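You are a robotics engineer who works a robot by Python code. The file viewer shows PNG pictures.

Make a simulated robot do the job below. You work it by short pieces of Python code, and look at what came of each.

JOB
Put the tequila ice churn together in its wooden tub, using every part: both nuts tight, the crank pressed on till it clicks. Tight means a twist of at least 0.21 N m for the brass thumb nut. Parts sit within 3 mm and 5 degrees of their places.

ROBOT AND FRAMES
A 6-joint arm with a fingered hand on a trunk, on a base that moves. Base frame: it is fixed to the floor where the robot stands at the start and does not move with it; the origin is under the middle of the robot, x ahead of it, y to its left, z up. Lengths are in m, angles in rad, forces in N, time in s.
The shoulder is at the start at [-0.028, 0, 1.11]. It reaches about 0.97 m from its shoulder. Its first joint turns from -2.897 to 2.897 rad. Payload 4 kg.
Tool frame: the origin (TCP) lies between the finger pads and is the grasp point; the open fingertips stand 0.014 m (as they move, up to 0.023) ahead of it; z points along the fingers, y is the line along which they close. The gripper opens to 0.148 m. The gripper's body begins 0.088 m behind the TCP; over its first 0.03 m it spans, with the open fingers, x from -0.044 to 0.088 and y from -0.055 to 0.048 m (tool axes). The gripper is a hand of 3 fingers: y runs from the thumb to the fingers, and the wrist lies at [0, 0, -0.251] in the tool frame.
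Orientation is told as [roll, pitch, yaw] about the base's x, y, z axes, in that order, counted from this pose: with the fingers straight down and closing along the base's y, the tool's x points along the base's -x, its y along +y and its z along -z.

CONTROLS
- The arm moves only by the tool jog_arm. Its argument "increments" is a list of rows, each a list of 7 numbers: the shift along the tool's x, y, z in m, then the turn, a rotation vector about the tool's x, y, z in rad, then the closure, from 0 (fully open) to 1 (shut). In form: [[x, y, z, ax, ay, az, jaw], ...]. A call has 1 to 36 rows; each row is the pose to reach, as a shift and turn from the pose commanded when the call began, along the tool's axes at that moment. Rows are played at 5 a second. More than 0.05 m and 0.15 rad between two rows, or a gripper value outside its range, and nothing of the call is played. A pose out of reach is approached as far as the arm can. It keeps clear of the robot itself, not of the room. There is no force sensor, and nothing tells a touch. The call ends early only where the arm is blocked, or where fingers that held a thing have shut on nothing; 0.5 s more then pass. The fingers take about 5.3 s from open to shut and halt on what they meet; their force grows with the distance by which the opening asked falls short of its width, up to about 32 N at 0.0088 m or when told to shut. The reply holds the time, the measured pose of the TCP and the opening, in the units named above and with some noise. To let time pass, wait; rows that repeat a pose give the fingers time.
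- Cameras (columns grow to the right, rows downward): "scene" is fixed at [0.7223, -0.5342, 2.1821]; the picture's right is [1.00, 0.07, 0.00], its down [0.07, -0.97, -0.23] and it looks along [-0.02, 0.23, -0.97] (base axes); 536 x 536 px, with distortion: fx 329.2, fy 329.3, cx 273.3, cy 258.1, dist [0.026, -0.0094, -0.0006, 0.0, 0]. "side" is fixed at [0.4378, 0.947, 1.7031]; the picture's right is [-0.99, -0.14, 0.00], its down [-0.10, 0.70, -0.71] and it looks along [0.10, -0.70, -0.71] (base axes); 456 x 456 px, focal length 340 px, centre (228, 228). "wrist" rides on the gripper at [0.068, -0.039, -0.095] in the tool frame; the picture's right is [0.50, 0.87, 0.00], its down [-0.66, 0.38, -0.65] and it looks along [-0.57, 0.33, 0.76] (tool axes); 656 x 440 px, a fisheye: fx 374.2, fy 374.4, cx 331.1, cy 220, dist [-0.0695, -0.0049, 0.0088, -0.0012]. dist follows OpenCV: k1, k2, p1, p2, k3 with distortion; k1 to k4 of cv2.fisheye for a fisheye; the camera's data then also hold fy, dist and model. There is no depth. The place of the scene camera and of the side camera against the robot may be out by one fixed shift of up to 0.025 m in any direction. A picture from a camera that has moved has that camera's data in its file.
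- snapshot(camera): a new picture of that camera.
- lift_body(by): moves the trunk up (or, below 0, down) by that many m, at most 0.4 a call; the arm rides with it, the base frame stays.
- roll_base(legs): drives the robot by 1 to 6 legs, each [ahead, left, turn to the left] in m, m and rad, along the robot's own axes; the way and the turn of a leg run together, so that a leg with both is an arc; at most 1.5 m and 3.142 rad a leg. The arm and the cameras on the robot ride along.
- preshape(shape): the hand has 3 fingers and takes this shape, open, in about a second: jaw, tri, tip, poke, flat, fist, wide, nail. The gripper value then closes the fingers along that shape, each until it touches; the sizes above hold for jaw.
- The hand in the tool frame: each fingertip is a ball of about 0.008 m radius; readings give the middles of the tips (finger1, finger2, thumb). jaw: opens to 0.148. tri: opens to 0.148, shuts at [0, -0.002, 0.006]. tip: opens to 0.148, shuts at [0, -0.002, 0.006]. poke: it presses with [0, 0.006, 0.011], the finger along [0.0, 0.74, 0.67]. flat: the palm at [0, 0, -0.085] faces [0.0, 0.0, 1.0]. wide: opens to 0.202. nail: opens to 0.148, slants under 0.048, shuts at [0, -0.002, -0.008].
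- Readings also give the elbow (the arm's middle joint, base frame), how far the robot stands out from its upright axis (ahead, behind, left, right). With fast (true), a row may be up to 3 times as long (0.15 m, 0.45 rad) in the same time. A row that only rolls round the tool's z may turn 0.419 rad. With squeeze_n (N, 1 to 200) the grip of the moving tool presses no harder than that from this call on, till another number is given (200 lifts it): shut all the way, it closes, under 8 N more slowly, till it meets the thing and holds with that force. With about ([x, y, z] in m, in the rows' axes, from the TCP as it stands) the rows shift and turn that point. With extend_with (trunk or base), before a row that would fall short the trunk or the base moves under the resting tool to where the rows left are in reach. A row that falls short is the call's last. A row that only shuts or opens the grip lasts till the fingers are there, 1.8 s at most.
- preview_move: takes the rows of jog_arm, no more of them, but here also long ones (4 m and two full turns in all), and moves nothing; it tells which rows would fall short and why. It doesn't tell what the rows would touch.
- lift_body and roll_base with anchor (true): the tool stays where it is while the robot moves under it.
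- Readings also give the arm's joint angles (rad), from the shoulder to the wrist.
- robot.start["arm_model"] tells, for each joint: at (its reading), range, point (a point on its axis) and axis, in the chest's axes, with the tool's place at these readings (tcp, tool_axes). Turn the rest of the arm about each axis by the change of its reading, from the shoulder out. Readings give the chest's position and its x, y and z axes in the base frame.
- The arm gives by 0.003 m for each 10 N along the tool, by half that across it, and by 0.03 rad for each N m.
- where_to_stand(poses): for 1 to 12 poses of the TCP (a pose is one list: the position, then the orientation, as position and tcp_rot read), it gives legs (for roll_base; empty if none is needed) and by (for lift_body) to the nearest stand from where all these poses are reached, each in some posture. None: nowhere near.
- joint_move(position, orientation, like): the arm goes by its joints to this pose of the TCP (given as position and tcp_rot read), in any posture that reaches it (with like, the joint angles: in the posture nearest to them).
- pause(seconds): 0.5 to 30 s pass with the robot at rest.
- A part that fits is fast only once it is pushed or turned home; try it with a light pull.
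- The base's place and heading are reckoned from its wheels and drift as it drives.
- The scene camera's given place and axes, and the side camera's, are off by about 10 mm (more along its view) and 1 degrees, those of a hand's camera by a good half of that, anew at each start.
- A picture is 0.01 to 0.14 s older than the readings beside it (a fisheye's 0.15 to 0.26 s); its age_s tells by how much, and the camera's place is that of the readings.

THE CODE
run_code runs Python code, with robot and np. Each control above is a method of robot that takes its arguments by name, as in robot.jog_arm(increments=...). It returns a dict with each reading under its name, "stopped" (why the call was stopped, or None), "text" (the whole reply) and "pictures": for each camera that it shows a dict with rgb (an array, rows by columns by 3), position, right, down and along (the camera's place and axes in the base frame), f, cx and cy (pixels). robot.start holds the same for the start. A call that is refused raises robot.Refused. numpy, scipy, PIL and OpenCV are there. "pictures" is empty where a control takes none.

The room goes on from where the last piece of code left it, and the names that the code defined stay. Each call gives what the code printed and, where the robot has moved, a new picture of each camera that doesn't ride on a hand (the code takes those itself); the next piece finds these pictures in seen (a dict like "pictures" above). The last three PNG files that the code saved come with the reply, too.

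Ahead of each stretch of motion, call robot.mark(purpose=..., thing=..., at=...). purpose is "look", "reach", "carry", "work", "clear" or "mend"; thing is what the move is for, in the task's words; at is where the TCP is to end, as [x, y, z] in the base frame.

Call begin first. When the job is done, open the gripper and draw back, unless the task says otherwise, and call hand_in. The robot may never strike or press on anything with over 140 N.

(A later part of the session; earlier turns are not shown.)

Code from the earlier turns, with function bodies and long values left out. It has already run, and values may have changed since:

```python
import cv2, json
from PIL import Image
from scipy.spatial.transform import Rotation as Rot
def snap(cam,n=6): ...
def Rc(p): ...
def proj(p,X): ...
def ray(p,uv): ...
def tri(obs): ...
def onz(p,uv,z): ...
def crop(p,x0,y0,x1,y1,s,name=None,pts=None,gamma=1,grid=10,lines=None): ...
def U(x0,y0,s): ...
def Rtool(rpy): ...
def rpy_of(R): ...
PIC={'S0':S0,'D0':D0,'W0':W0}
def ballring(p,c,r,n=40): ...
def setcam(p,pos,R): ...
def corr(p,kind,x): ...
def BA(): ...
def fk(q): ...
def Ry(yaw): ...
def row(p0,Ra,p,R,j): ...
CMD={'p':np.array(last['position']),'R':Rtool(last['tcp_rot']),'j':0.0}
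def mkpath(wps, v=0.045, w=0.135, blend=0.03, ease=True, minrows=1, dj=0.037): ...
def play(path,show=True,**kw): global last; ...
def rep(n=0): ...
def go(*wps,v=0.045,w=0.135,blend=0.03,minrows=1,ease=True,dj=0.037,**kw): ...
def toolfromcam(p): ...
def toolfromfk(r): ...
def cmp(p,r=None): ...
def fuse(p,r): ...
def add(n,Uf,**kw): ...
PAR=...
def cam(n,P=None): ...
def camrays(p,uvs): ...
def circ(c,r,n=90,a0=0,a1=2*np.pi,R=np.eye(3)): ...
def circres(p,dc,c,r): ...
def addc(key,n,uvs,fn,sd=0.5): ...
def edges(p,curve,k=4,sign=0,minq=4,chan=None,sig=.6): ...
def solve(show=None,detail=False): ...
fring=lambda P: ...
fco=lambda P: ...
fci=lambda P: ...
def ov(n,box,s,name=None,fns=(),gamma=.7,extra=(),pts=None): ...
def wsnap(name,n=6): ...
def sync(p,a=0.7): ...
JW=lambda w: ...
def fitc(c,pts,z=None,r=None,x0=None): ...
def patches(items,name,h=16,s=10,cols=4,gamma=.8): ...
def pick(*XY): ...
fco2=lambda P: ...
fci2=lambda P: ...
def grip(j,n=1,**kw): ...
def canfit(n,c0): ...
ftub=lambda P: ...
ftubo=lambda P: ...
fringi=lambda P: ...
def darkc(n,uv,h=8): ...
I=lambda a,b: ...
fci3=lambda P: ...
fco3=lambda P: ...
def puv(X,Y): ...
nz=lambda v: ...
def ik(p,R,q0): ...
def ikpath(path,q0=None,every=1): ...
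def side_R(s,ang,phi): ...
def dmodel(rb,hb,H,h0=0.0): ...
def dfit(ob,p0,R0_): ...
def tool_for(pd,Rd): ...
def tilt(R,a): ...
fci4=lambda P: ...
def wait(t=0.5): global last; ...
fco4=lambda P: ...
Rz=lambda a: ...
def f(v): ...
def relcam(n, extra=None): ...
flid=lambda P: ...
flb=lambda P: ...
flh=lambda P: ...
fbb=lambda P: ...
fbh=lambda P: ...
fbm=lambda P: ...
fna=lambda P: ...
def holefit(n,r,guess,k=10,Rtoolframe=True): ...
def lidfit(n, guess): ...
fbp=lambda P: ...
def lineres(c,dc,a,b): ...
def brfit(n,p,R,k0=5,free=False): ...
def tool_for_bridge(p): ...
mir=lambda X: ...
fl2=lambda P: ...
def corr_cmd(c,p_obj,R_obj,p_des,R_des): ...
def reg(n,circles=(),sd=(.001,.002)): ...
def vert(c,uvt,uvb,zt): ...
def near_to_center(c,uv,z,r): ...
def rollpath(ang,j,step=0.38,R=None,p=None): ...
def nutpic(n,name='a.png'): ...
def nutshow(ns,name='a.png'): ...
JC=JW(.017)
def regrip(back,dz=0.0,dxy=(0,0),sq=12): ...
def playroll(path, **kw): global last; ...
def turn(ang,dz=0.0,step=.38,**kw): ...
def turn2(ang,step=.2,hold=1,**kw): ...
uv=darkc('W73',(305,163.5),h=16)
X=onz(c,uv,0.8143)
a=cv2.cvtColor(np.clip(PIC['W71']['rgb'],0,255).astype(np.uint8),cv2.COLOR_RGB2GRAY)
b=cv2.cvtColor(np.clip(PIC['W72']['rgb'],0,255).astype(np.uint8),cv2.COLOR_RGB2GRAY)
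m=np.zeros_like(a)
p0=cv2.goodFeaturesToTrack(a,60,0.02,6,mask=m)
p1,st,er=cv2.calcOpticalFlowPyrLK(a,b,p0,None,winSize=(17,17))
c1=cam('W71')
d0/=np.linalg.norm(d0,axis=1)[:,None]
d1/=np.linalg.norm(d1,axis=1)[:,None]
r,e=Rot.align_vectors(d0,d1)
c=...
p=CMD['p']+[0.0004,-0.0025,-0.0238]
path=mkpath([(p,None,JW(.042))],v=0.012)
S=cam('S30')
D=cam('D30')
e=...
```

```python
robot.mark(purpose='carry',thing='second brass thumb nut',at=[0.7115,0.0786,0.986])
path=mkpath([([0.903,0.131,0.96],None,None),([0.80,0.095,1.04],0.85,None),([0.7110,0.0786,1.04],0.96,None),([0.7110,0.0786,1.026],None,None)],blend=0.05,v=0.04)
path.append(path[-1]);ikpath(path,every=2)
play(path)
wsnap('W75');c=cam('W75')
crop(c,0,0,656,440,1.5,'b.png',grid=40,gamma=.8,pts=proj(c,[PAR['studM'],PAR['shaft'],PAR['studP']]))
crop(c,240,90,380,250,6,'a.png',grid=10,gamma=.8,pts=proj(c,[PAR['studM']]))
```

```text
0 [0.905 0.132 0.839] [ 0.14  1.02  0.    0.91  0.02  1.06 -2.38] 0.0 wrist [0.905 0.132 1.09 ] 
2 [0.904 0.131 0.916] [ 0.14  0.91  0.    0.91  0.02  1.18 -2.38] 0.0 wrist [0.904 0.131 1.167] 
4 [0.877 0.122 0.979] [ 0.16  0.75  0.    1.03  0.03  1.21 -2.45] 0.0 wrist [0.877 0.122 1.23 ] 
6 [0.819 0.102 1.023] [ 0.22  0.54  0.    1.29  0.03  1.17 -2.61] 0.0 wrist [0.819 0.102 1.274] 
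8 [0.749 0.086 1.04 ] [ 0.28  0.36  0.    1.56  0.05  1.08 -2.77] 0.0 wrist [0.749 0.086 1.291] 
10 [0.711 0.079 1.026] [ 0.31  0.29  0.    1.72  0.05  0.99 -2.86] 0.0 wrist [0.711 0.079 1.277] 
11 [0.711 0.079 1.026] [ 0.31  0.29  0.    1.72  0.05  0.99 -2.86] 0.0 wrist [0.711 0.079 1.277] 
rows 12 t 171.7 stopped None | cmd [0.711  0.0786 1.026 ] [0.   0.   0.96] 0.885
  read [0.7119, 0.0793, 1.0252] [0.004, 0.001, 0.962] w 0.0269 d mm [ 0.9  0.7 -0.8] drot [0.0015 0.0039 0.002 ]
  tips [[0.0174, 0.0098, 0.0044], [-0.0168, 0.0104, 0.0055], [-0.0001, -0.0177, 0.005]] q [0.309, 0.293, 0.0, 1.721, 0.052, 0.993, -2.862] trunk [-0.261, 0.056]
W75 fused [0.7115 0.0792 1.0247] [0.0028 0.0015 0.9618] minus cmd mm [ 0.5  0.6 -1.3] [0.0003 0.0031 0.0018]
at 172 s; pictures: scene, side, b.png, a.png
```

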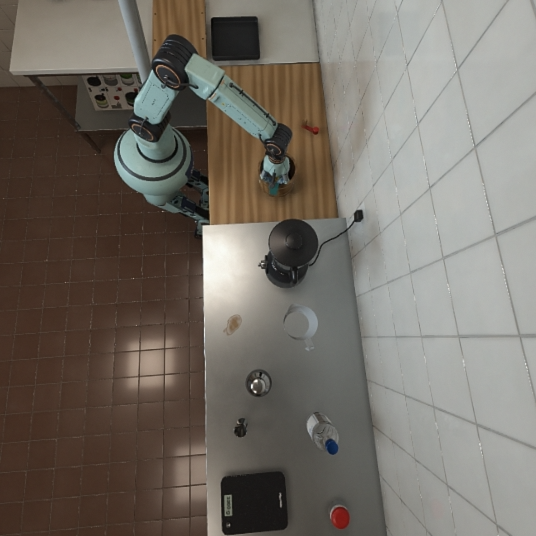

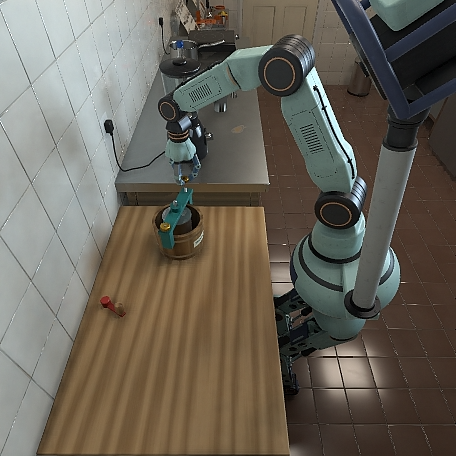

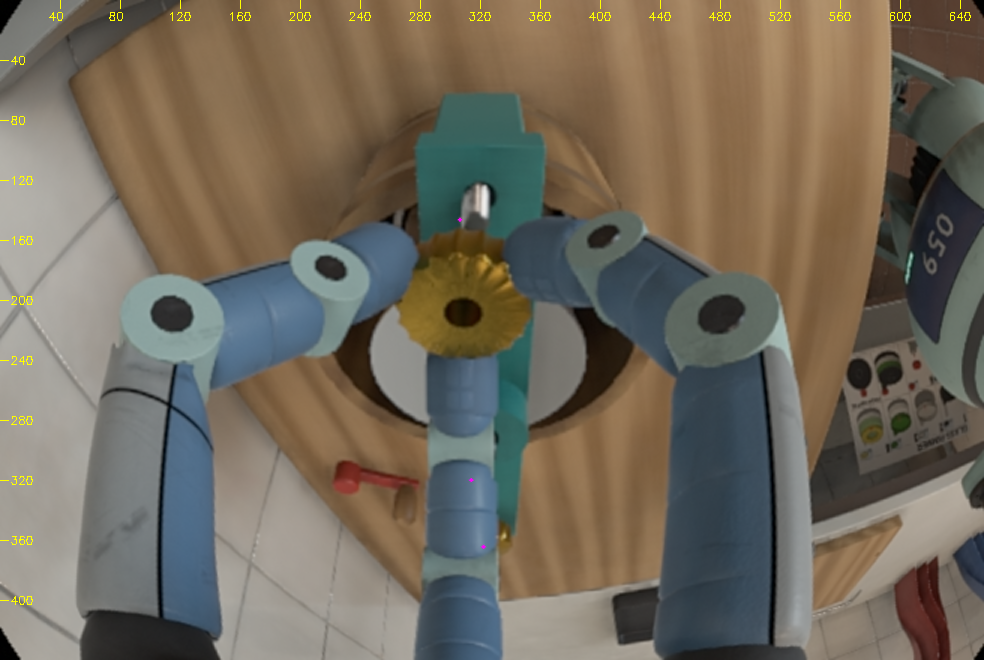

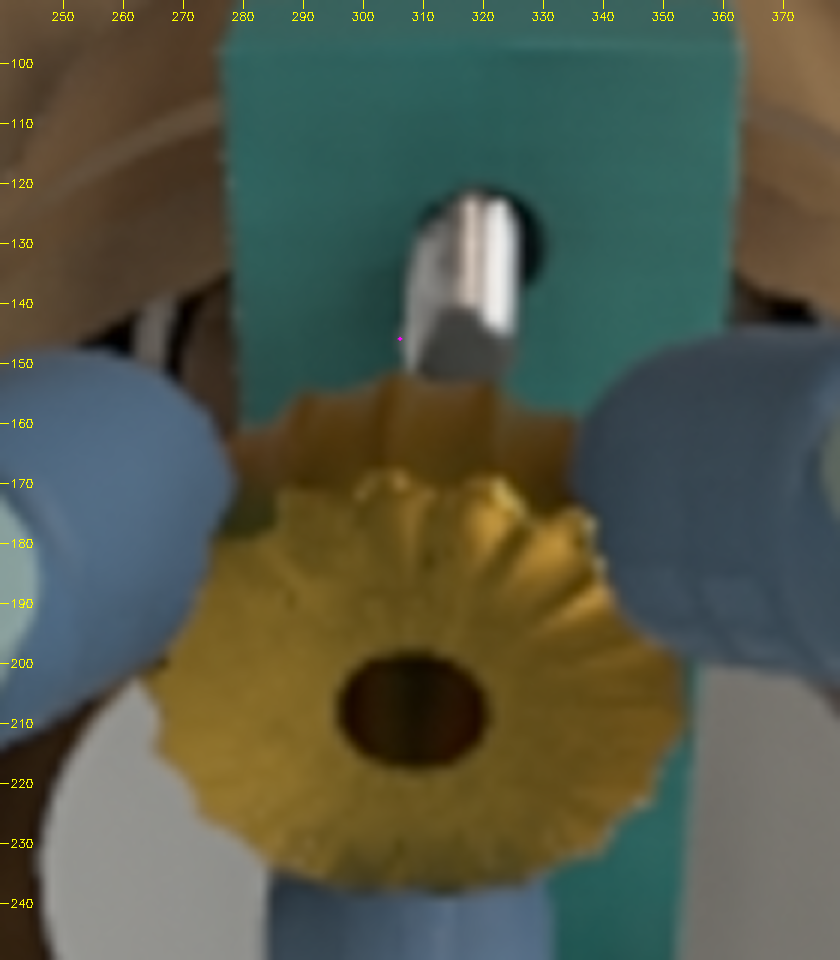

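```python
wait(0.5)
wsnap('W76');c=cam('W76')
crop(c,0,0,656,440,1.5,'b.png',grid=40,gamma=.8,pts=proj(c,[PAR['studM'],PAR['shaft'],PAR['studP'],PAR['hub']]))
crop(c,270,90,370,230,8,'a.png',grid=10,gamma=.8,pts=proj(c,[PAR['studM']]))
```

```text
rows 0 t 172.2 stopped None | cmd [0.711  0.0786 1.026 ] [0.   0.   0.96] 0.885
  read [0.7122, 0.0794, 1.025] [0.004, 0.001, 0.962] w 0.0269 d mm [ 1.2  0.8 -1. ] drot [0.0015 0.0039 0.002 ]
  tips [[0.0174, 0.0098, 0.0044], [-0.0168, 0.0104, 0.0055], [-0.0001, -0.0177, 0.005]] q [0.309, 0.295, 0.0, 1.719, 0.052, 0.993, -2.861] trunk [-0.261, 0.056]
W76 fused [0.7119 0.0791 1.0244] [0.003  0.0017 0.9613] minus cmd mm [ 0.9  0.5 -1.6] [0.0003 0.0034 0.0013]
at 172 s; pictures: scene, side, b.png, a.png
```

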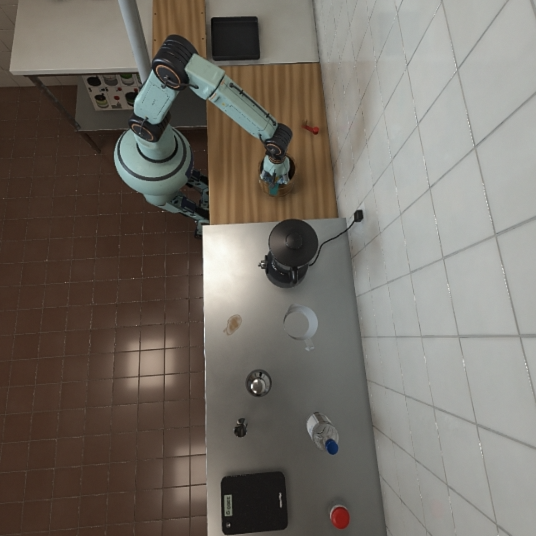

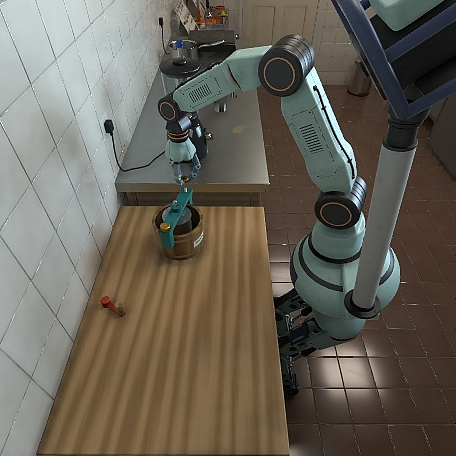

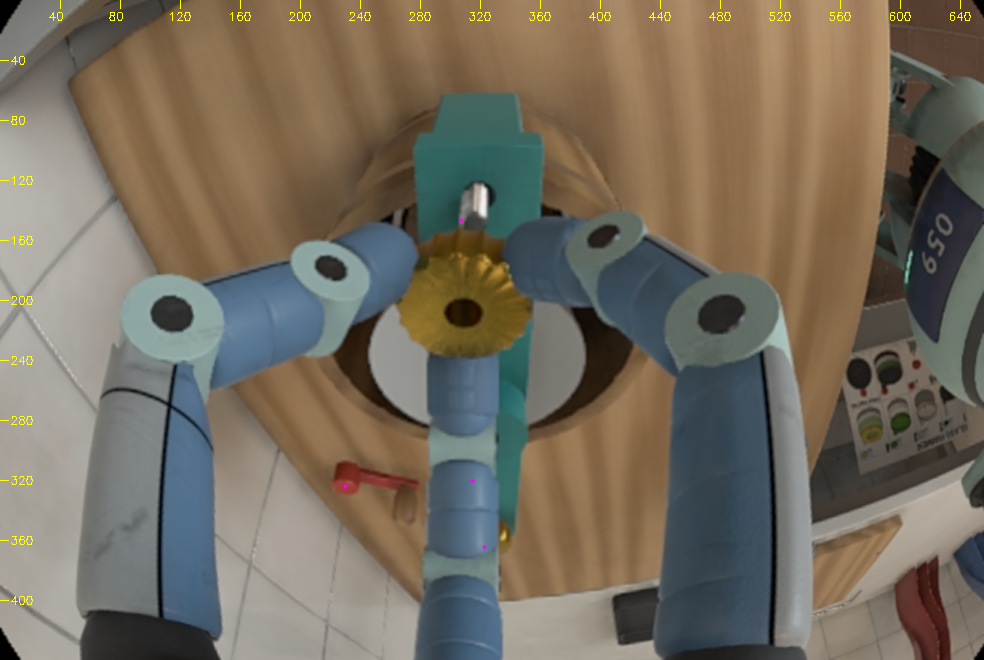

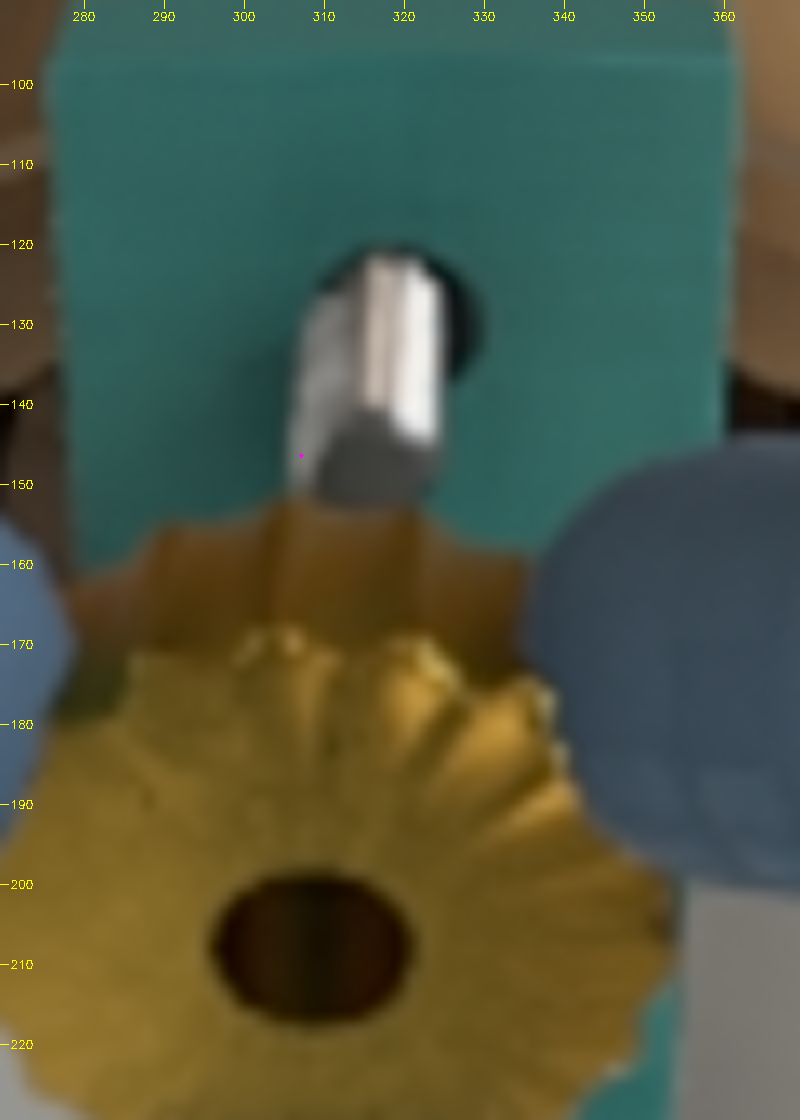

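```python
c=cam('W76');uvn=darkc('W76',(308.6,207.8),h=17)
for dl in (0.0005,0.0015,0.0025):
    Xs=onz(c,(315.2,147.5),0.986-dl);Xn=onz(c,uvn,c['tp'][2]-dl);print(uvn,Xs,Xn,Xs-Xn)
print(onz(c,(318.8,130),0.9678),onz(c,(316.2,130),0.9678))
print([n for n in PIC if n.startswith('W')][-32:])
for n in ['W%d'%i for i in range(46,60)]:
    if n in PIC: print(n,np.round(PIC[n]['tp'],4),np.round(rpy_of(PIC[n]['tR']),3))
```

```text
[308.6771 208.1172] [0.7089 0.0785 0.9855] [0.7101 0.0794 1.0239] [-0.0013 -0.0009 -0.0384]
[308.6771 208.1172] [0.7089 0.079  0.9845] [0.7103 0.0802 1.0229] [-0.0013 -0.0011 -0.0384]
[308.6771 208.1172] [0.709  0.0796 0.9835] [0.7104 0.081  1.0219] [-0.0014 -0.0014 -0.0384]
[0.7078 0.0794 0.9678] [0.709  0.0793 0.9678]
['W45', 'W46', 'W47', 'W48', 'W49', 'W50', 'W51', 'W52', 'W53', 'W54', 'W55', 'W56', 'W57', 'W58', 'W59', 'W60', 'W61', 'W62', 'W63', 'W64', 'W65', 'W66', 'W67', 'W68', 'W69', 'W70', 'W71', 'W72', 'W73', 'W74', 'W75', 'W76']
W46 [0.413  0.547  0.8395] [-0.002 -0.001  0.596]
W47 [0.4109 0.5412 0.8152] [-0.002 -0.002  0.596]
W48 [0.7228 0.2697 1.0211] [ 0.003 -0.003  1.352]
W49 [0.7261 0.2664 0.998 ] [ 0.001 -0.005  1.351]
W50 [0.7255 0.2608 0.9963] [-0.001 -0.005  1.353]
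W51 [0.7228 0.2676 1.0105] [ 0.001 -0.004  1.352]
W52 [0.7244 0.268  0.9919] [ 0.002 -0.004  1.352]
W53 [0.7238 0.2684 0.9868] [ 0.002 -0.002  1.352]
W54 [0.7235 0.2686 0.9861] [-0.001 -0.004  1.353]
W55 [0.7232 0.268  0.9857] [-0.003  0.    -1.649]
W56 [0.7245 0.2686 0.9849] [-0.004 -0.005  1.934]
W57 [0.7247 0.2689 0.9858] [ 0.003 -0.     1.237]
W58 [0.7232 0.2671 0.9848] [-0.007  0.    -1.572]
W59 [0.7227 0.2688 0.9841] [ 0.003 -0.007  1.965]
at 172 s; pictures: none, as the robot has not moved
```

```python
Image.fromarray(np.hstack([crop(PIC[n],280,105,336,225,6,grid=10,gamma=.75) for n in ['W48','W51','W53','W76']])).save('a.png')
```

```text
at 172 s; pictures: a.png
```

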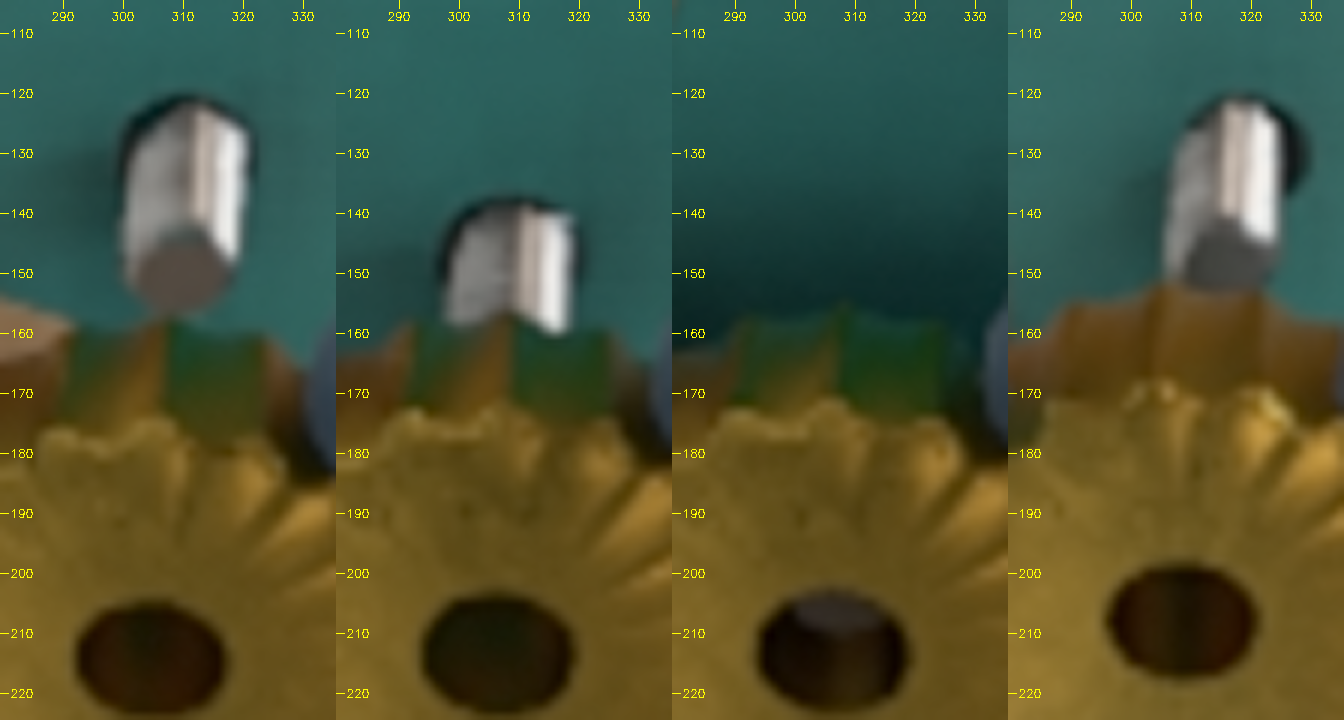

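```python
for n,uv in [('W48',(309.7,149.8)),('W53',(307,202.3)),('W61',(306.7,207)),('W65',(306.3,207.8))]:
    print(n,np.round(onz(cam(n),uv,0.9845),4))
for n,uv in [('W48',(310.8,130.5)),('W51',(308.7,148))]:
    print(n,np.round(onz(cam(n),uv,0.9678),4))
print(onz(cam('W73'),(305.2,163.5),0.8139),onz(cam('W74'),(308.2,207),0.8139))
```

```text
W48 [0.7224 0.2685 0.9845]
W53 [0.7229 0.2672 0.9845]
W61 [0.7229 0.2689 0.9845]
W65 [0.7221 0.2693 0.9845]
W48 [0.7227 0.2683 0.9678]
W51 [0.7223 0.2693 0.9678]
[0.9043 0.1352 0.8139] [0.9053 0.1344 0.8139]
at 172 s; pictures: none, as the robot has not moved
```

```python
p1=CMD['p']+[-0.0014,-0.0010,-0.012];p2=np.r_[p1[:2],0.9972]
path=[(CMD['p']+[-0.0010,-0.0007,-0.005],CMD['R'],JC),(p1,CMD['R'],JC)]+[(np.r_[p1[:2],z],CMD['R'],JC) for z in (1.008,1.0035,1.000,0.9972,0.9972)]
play(path)
wsnap('W77');nutshow(['W76','W77'])
```

```text
rows 7 t 173.7 stopped None | cmd [0.7096 0.0776 0.9972] [0.   0.   0.96] 0.885
  read [0.71, 0.0785, 0.9954] [0.004, 0.001, 0.962] w 0.0269 d mm [ 0.4  0.9 -1.8] drot [0.0015 0.0039 0.002 ]
  tips [[0.0174, 0.0098, 0.0044], [-0.0168, 0.0104, 0.0055], [-0.0001, -0.0177, 0.005]] q [0.307, 0.33, 0.0, 1.758, 0.054, 0.92, -2.864] trunk [-0.261, 0.056]
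W77 fused [0.7101 0.0783 0.9952] [0.0039 0.0022 0.9616] minus cmd mm [ 0.5  0.7 -2. ] [0.0004 0.0045 0.0016]
at 174 s; pictures: scene, side, a.png, b.png
```

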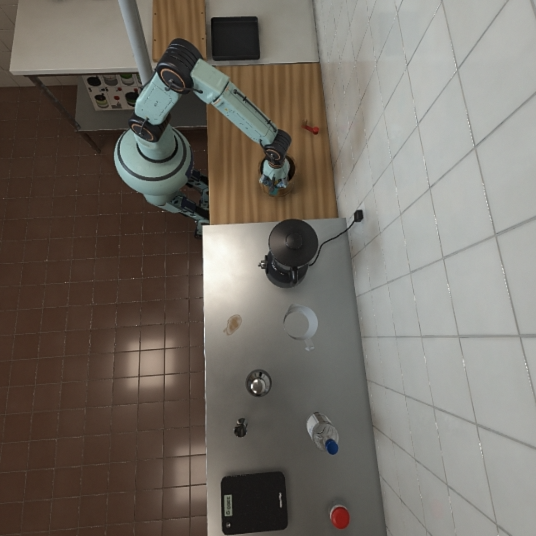

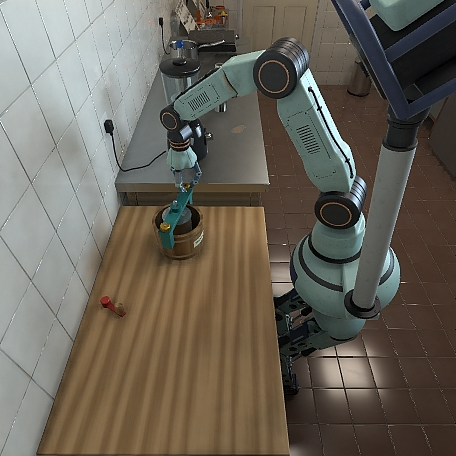

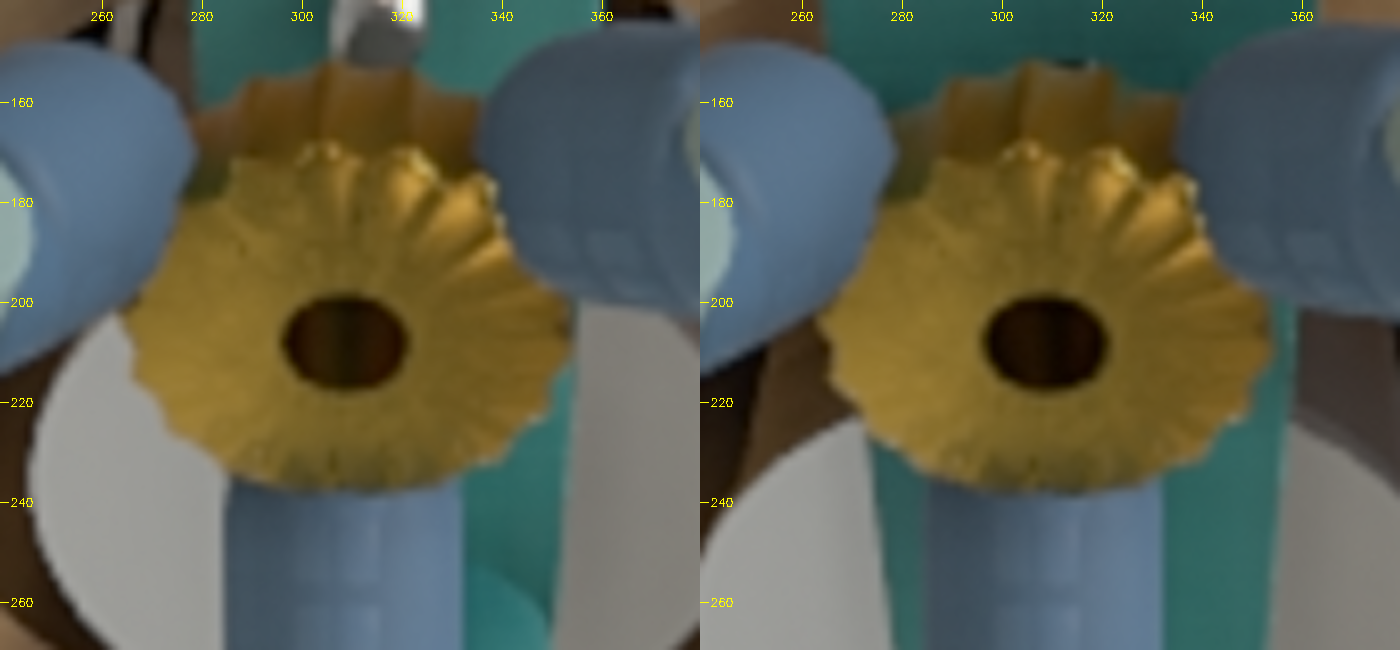

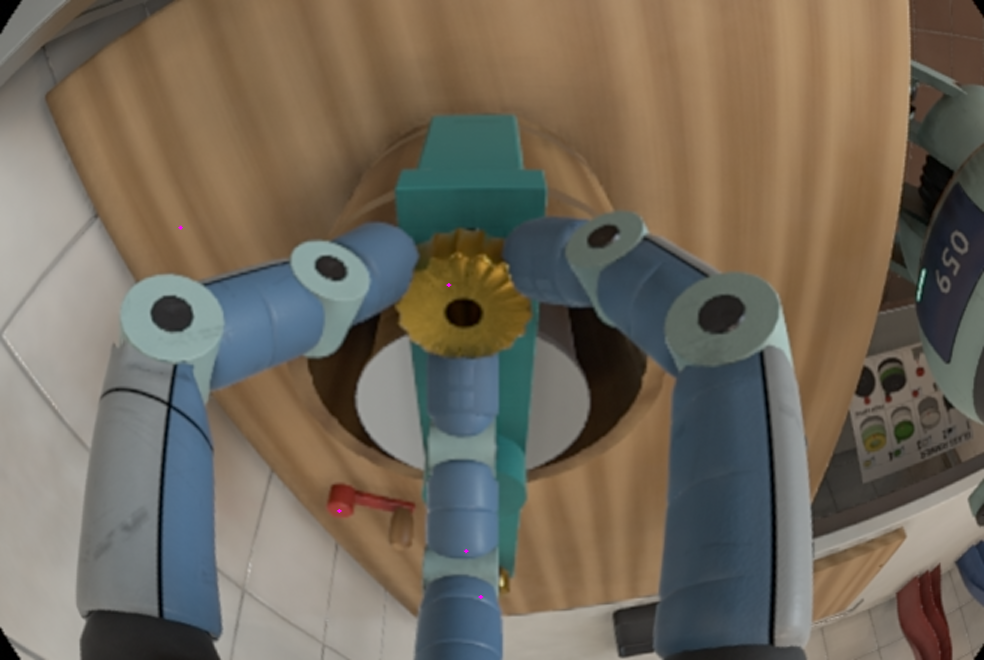

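```python
xy=CMD['p'][:2]
play([(np.r_[xy,z],CMD['R'],JC) for z in (0.9935,0.9905,0.9885)],squeeze_n=12)
wsnap('W78')
if PIC['W78']['tp'][2]<0.9905:
    robot.mark(purpose='work',thing='second brass thumb nut',at=[0.710,0.0783,0.986])
    turn(5.7)
    wsnap('W79');nutshow(['W78','W79'])
else: nutshow(['W77','W78'])
```

```text
rows 3 t 174.6 stopped None | cmd [0.7096 0.0776 0.9885] [0.   0.   0.96] 0.885
  read [0.7108, 0.0799, 0.9884] [0.004, 0.001, 0.962] w 0.0269 d mm [ 1.2  2.3 -0.1] drot [0.0015 0.0039 0.002 ]
  tips [[0.0174, 0.0115, 0.0054], [-0.0168, 0.0104, 0.0055], [0.0003, -0.0181, 0.0056]] q [0.307, 0.344, 0.0, 1.759, 0.054, 0.906, -2.864] trunk [-0.261, 0.056]
W78 fused [0.7108 0.0782 0.9882] [0.0037 0.0022 0.9614] minus cmd mm [ 1.2  0.6 -0.3] [0.0003 0.0043 0.0014]
rows 16 t 178.1 stopped None | cmd [0.7096 0.0776 0.9885] [0.     0.     1.5432] 0.885
  read [0.7111, 0.0792, 0.9883] [0.001, -0.006, 1.551] w 0.0262 d mm [ 1.5  1.6 -0.2] drot [0.006  0.0009 0.0078]
  tips [[0.0174, 0.0091, 0.0043], [-0.0168, 0.0104, 0.0055], [0.0006, -0.0191, 0.0054]] q [0.311, 0.339, 0.0, 1.766, 0.065, 0.899, 2.819] trunk [-0.261, 0.056]
W79 fused [0.7105 0.079  0.9882] [-0.0006 -0.0055  1.5511] minus cmd mm [ 0.9  1.4 -0.3] [ 0.0055 -0.0008  0.0079]
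at 178 s; pictures: scene, side, a.png, b.png
```

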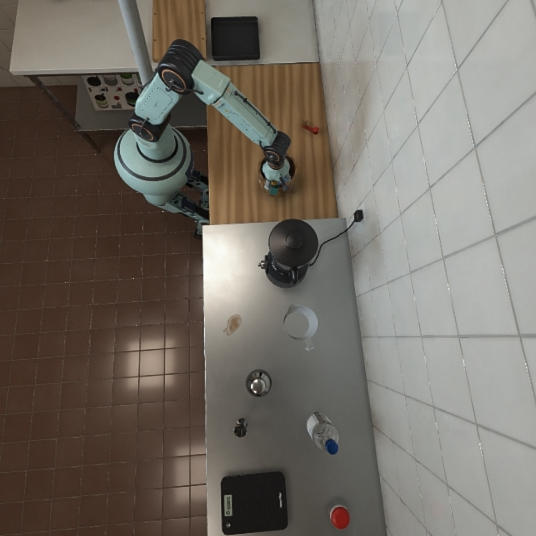

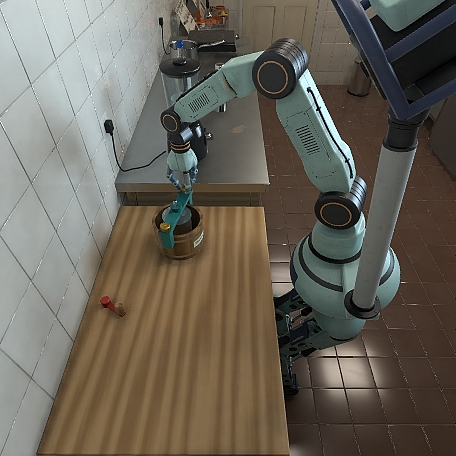

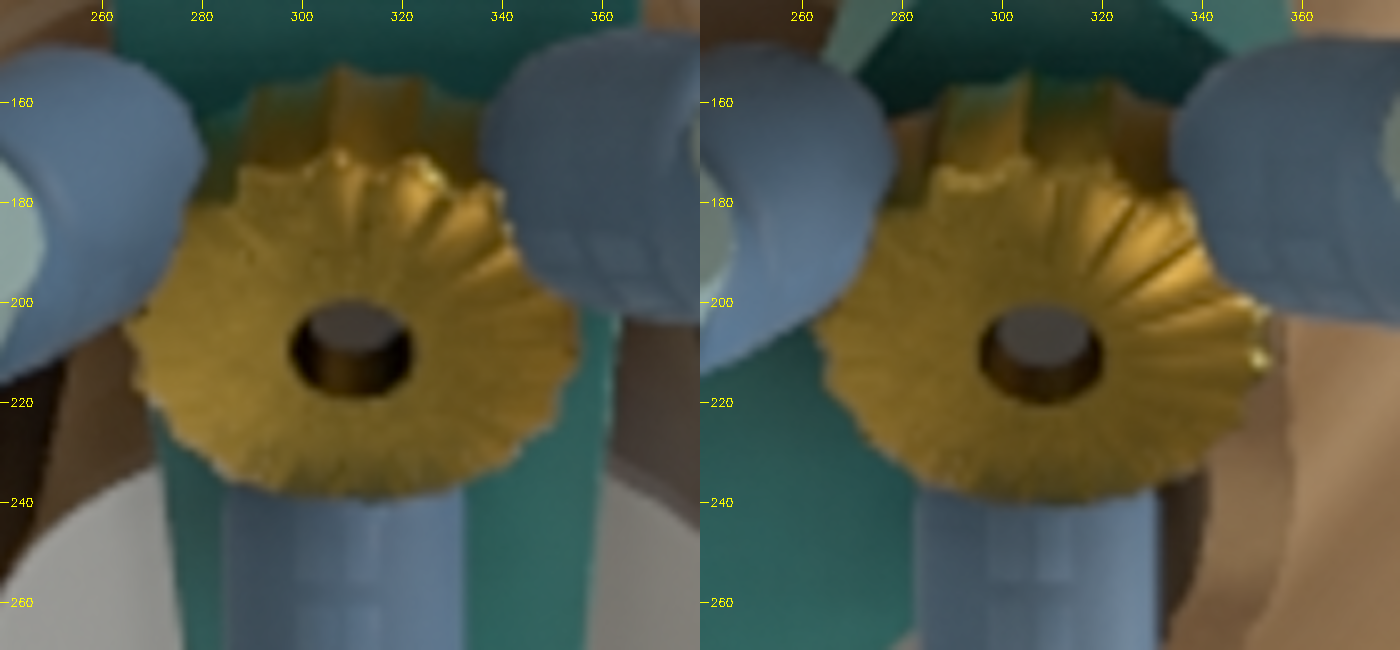

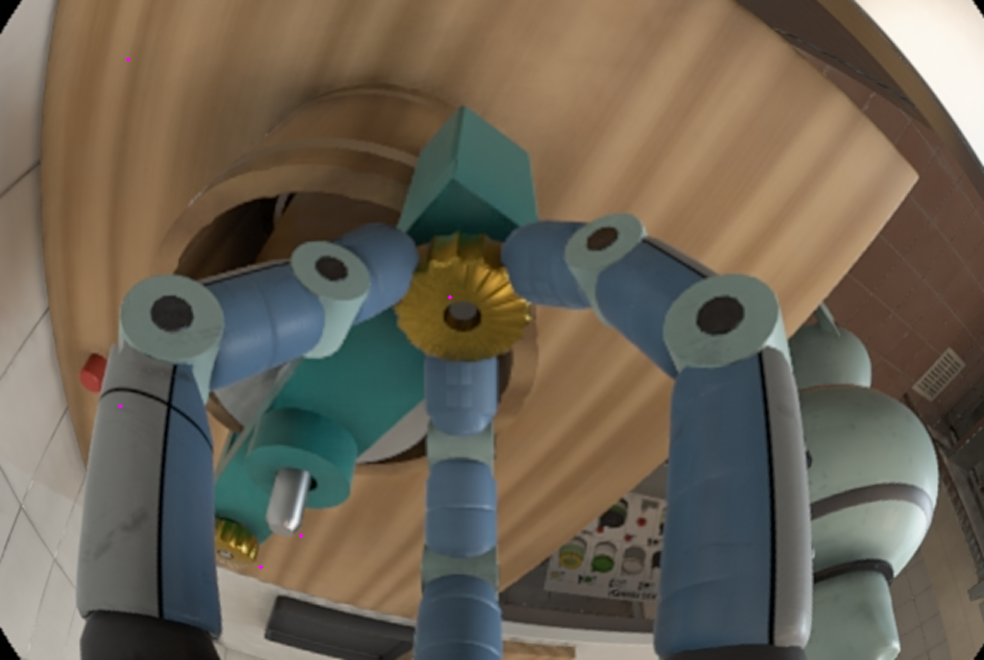

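```python
regrip(5.65,dz=-0.0005,dxy=(0.0003,0.0003),sq=12)
turn(5.65)
wsnap('W80')
regrip(5.65,dz=-0.0008,sq=12)
turn(5.65)
wsnap('W81');nutshow(['W80','W81'])
```

```text
rows 20 t 183.8 stopped None | cmd [0.7099 0.0779 0.988 ] [0.   0.   0.91] 0.885
  read [0.7106, 0.0791, 0.9863] [0.003, 0.001, 0.912] w 0.0276 d mm [ 0.7  1.2 -1.7] drot [0.001 0.003 0.002]
  tips [[0.0175, 0.0098, 0.0052], [-0.0177, 0.0101, 0.0046], [-0.0001, -0.0177, 0.0036]] q [0.307, 0.346, 0.0, 1.765, 0.056, 0.897, -2.817] trunk [-0.261, 0.056]
rows 16 t 187.4 stopped None | cmd [0.7099 0.0779 0.988 ] [0.     0.     1.5432] 0.885
  read [0.711, 0.0787, 0.9851] [0.006, -0.005, 1.544] w 0.0276 d mm [ 1.1  0.8 -2.9] drot [0.0052 0.0059 0.0008]
  tips [[0.0175, 0.0098, 0.0052], [-0.0177, 0.0101, 0.0046], [-0.0001, -0.0177, 0.0036]] q [0.307, 0.347, 0.0, 1.766, 0.061, 0.897, 2.831] trunk [-0.261, 0.056]
W80 fused [0.7098 0.0789 0.9842] [ 0.0056 -0.0045  1.5446] minus cmd mm [-0.1  1.  -3.8] [0.0047 0.0055 0.0014]
rows 20 t 193.0 stopped None | cmd [0.7099 0.0779 0.9872] [0.   0.   0.91] 0.885
  read [0.7112, 0.0782, 0.9855] [0.005, 0.001, 0.91] w 0.0274 d mm [ 1.3  0.3 -1.7] drot [ 0.0023  0.0046 -0.    ]
  tips [[0.0193, 0.011, 0.0059], [-0.0177, 0.0101, 0.0046], [-0.0001, -0.0177, 0.0036]] q [0.305, 0.347, 0.0, 1.763, 0.056, 0.899, -2.815] trunk [-0.261, 0.056]
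rows 16 t 196.6 stopped None | cmd [0.7099 0.0779 0.9872] [0.     0.     1.5432] 0.885
  read [0.7087, 0.0789, 0.9856] [0.009, -0.007, 1.541] w 0.0283 d mm [-1.2  1.  -1.6] drot [ 0.0073  0.0088 -0.0022]
  tips [[0.0175, 0.0099, 0.0049], [-0.0177, 0.0101, 0.0046], [0.0001, -0.0193, 0.004]] q [0.309, 0.349, 0.0, 1.765, 0.061, 0.901, 2.831] trunk [-0.261, 0.056]
W81 fused [0.7086 0.0786 0.9844] [ 0.0093 -0.0063  1.5424] minus cmd mm [-1.3  0.7 -2.8] [ 0.0065  0.0091 -0.0008]
at 197 s; pictures: scene, side, a.png, b.png
```

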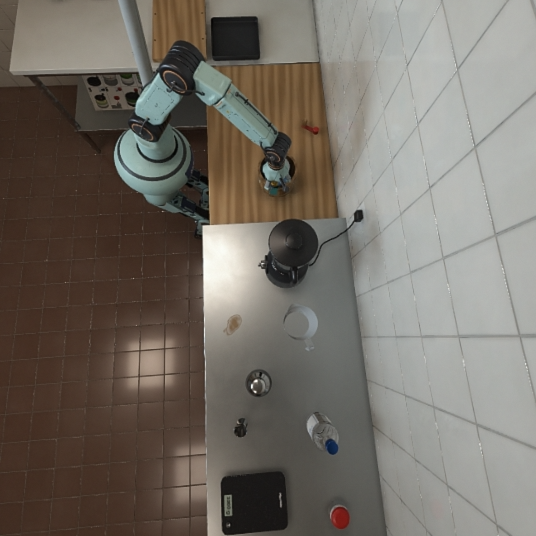

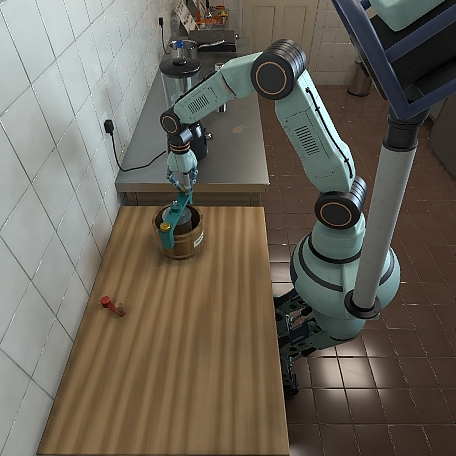

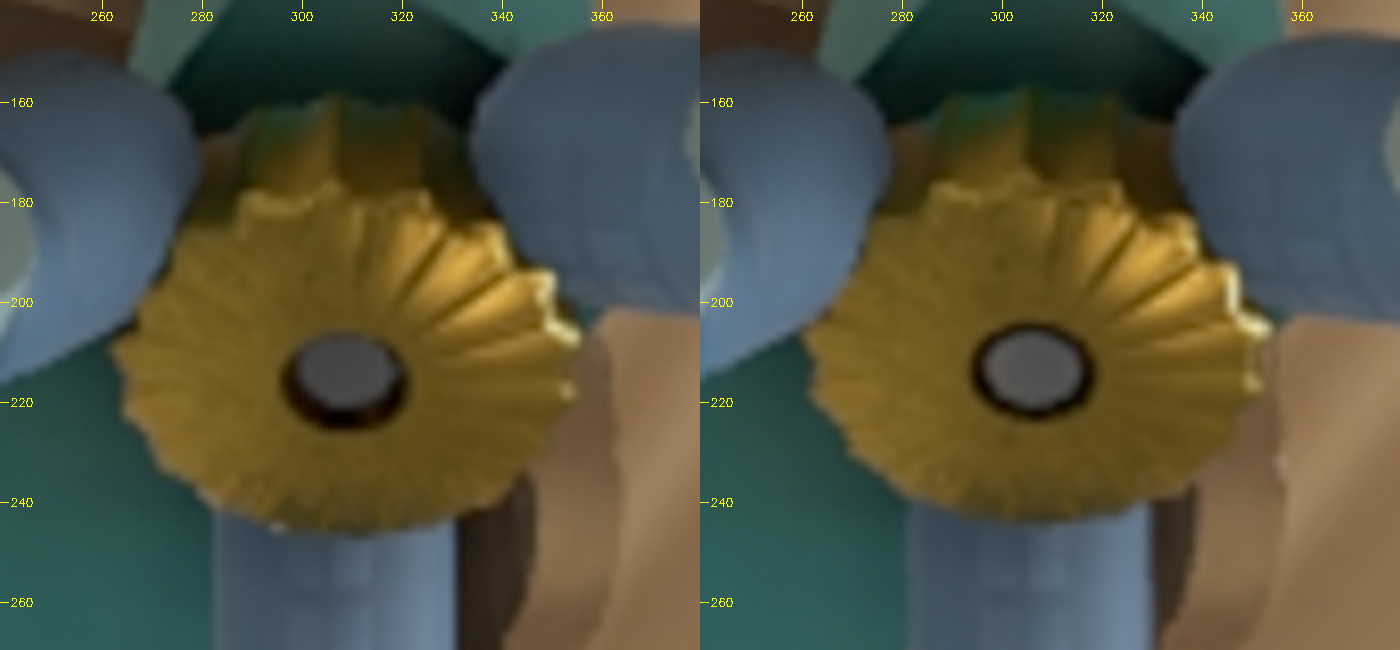

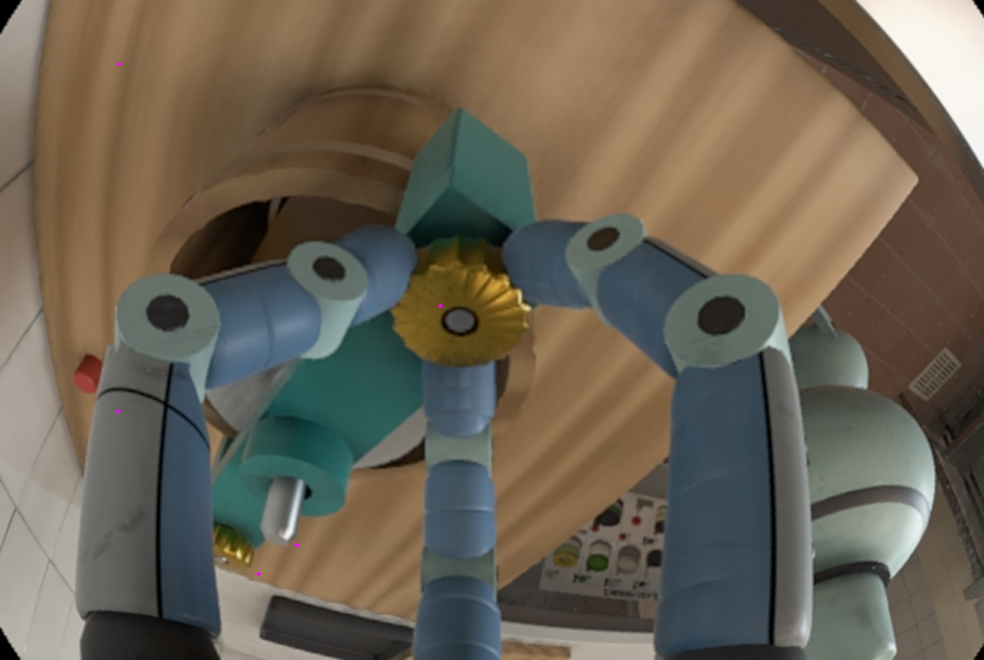

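```python
for n,uv in [('W79',(308.2,205.2)),('W80',(309,213.7)),('W81',(306.3,213.6))]: print(n,np.round(onz(cam(n),uv,0.9845),4))
regrip(5.65,dz=0,dxy=(-0.0006,0),sq=22)
wsnap('W82')
angs=np.cumsum([.18,.36,.38,.38,.36,.3,.25,.2,.16,.14,.12,.12,.12,.1,.08,.05,0,0]);print(angs[-1])
playroll([(CMD['p'],CMD['R']@Rz(a),JC) for a in angs],squeeze_n=24)
wsnap('W83');nutshow(['W82','W83'])
```

```text
W79 [0.7085 0.0796 0.9845]
W80 [0.7072 0.0797 0.9845]
W81 [0.7068 0.0799 0.9845]
rows 19 t 202.3 stopped None | cmd [0.7093 0.0779 0.9872] [0.   0.   0.91] 0.885
  read [0.7095, 0.0788, 0.9845] [0.005, -0.002, 0.916] w 0.0284 d mm [ 0.2  0.9 -2.7] drot [0.0046 0.0027 0.006 ]
  tips [[0.0181, 0.0089, 0.0043], [-0.0168, 0.01, 0.0054], [-0.0004, -0.0177, 0.0033]] q [0.309, 0.346, 0.0, 1.77, 0.061, 0.892, -2.826] trunk [-0.261, 0.056]
W82 fused [0.7094 0.0785 0.9841] [ 0.005  -0.0015  0.9159] minus cmd mm [ 0.1  0.6 -3.1] [0.0043 0.003  0.0059]
3.3000000000000007
rows 18 t 206.0 stopped None | cmd [0.7093 0.0779 0.9872] [ 0.    0.   -2.39] 0.885
  read [0.7089, 0.0781, 0.9833] [-0.009, -0.002, -2.38] w 0.0287 d mm [-0.4  0.2 -3.9] drot [0.0052 0.0076 0.01  ]
  tips [[0.0177, 0.0078, 0.0039], [-0.0152, 0.011, 0.0044], [-0.0004, -0.0195, 0.0036]] q [0.309, 0.349, 0.0, 1.768, 0.061, 0.895, 0.471] trunk [-0.261, 0.056]
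W83 fused [0.7085 0.0778 0.9833] [-0.009  -0.0011 -2.3808] minus cmd mm [-0.8 -0.1 -3.9] [0.0058 0.0069 0.0092]
at 206 s; pictures: scene, side, a.png, b.png
```

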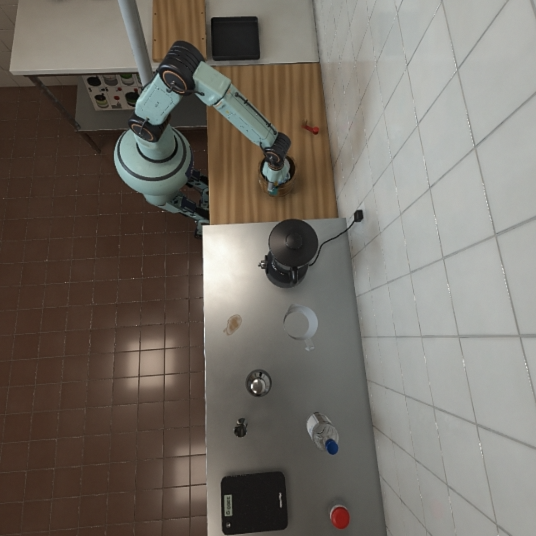

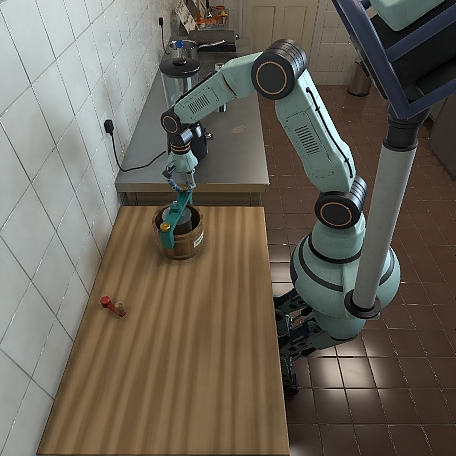

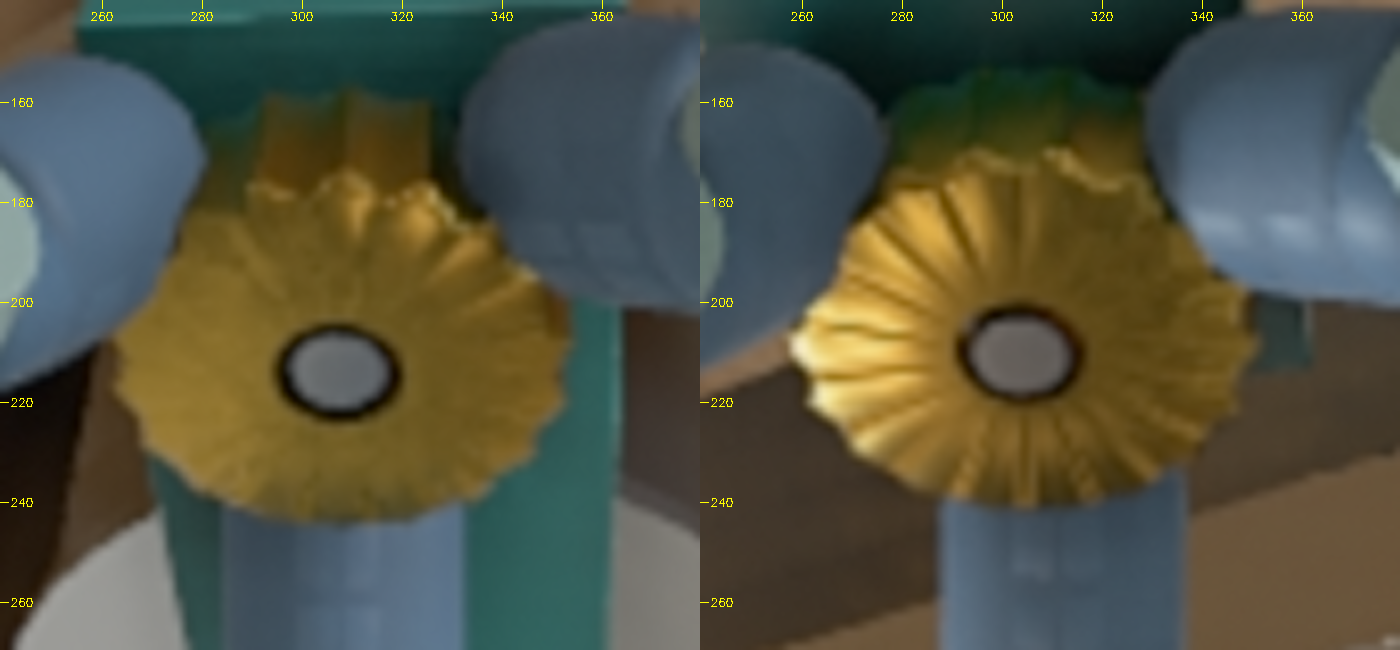

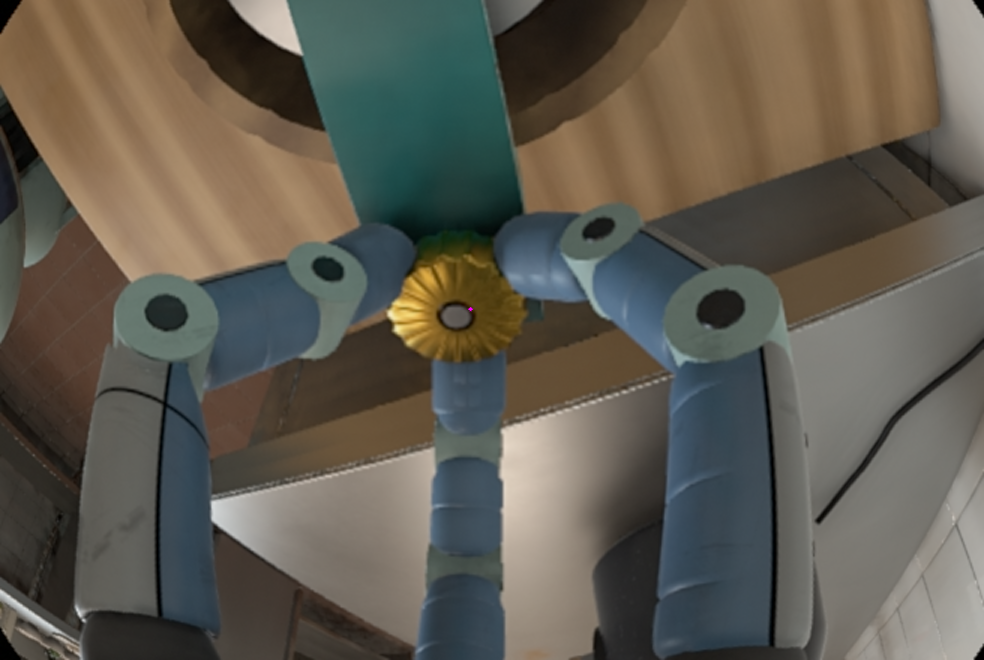

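```python
turn2(0.42,step=.12,hold=2,squeeze_n=24)
wsnap('W84');nutshow(['W83','W84'])
```

```text
rows 7 t 207.9 stopped None | cmd [0.7093 0.0779 0.9872] [ 0.    0.   -2.81] 0.885
  read [0.7077, 0.0783, 0.9838] [-0.01, -0.008, -2.799] w 0.0286 d mm [-1.6  0.4 -3.4] drot [0.0068 0.0109 0.011 ]
  tips [[0.019, 0.0072, 0.0035], [-0.0173, 0.0052, 0.0041], [-0.0004, -0.0195, 0.0036]] q [0.309, 0.346, 0.0, 1.77, 0.059, 0.897, 0.89] trunk [-0.261, 0.056]
W84 fused [0.7075 0.0786 0.9837] [-0.0084 -0.0066 -2.7988] minus cmd mm [-1.8  0.7 -3.5] [0.0057 0.009  0.0112]
at 208 s; pictures: scene, side, a.png, b.png
```

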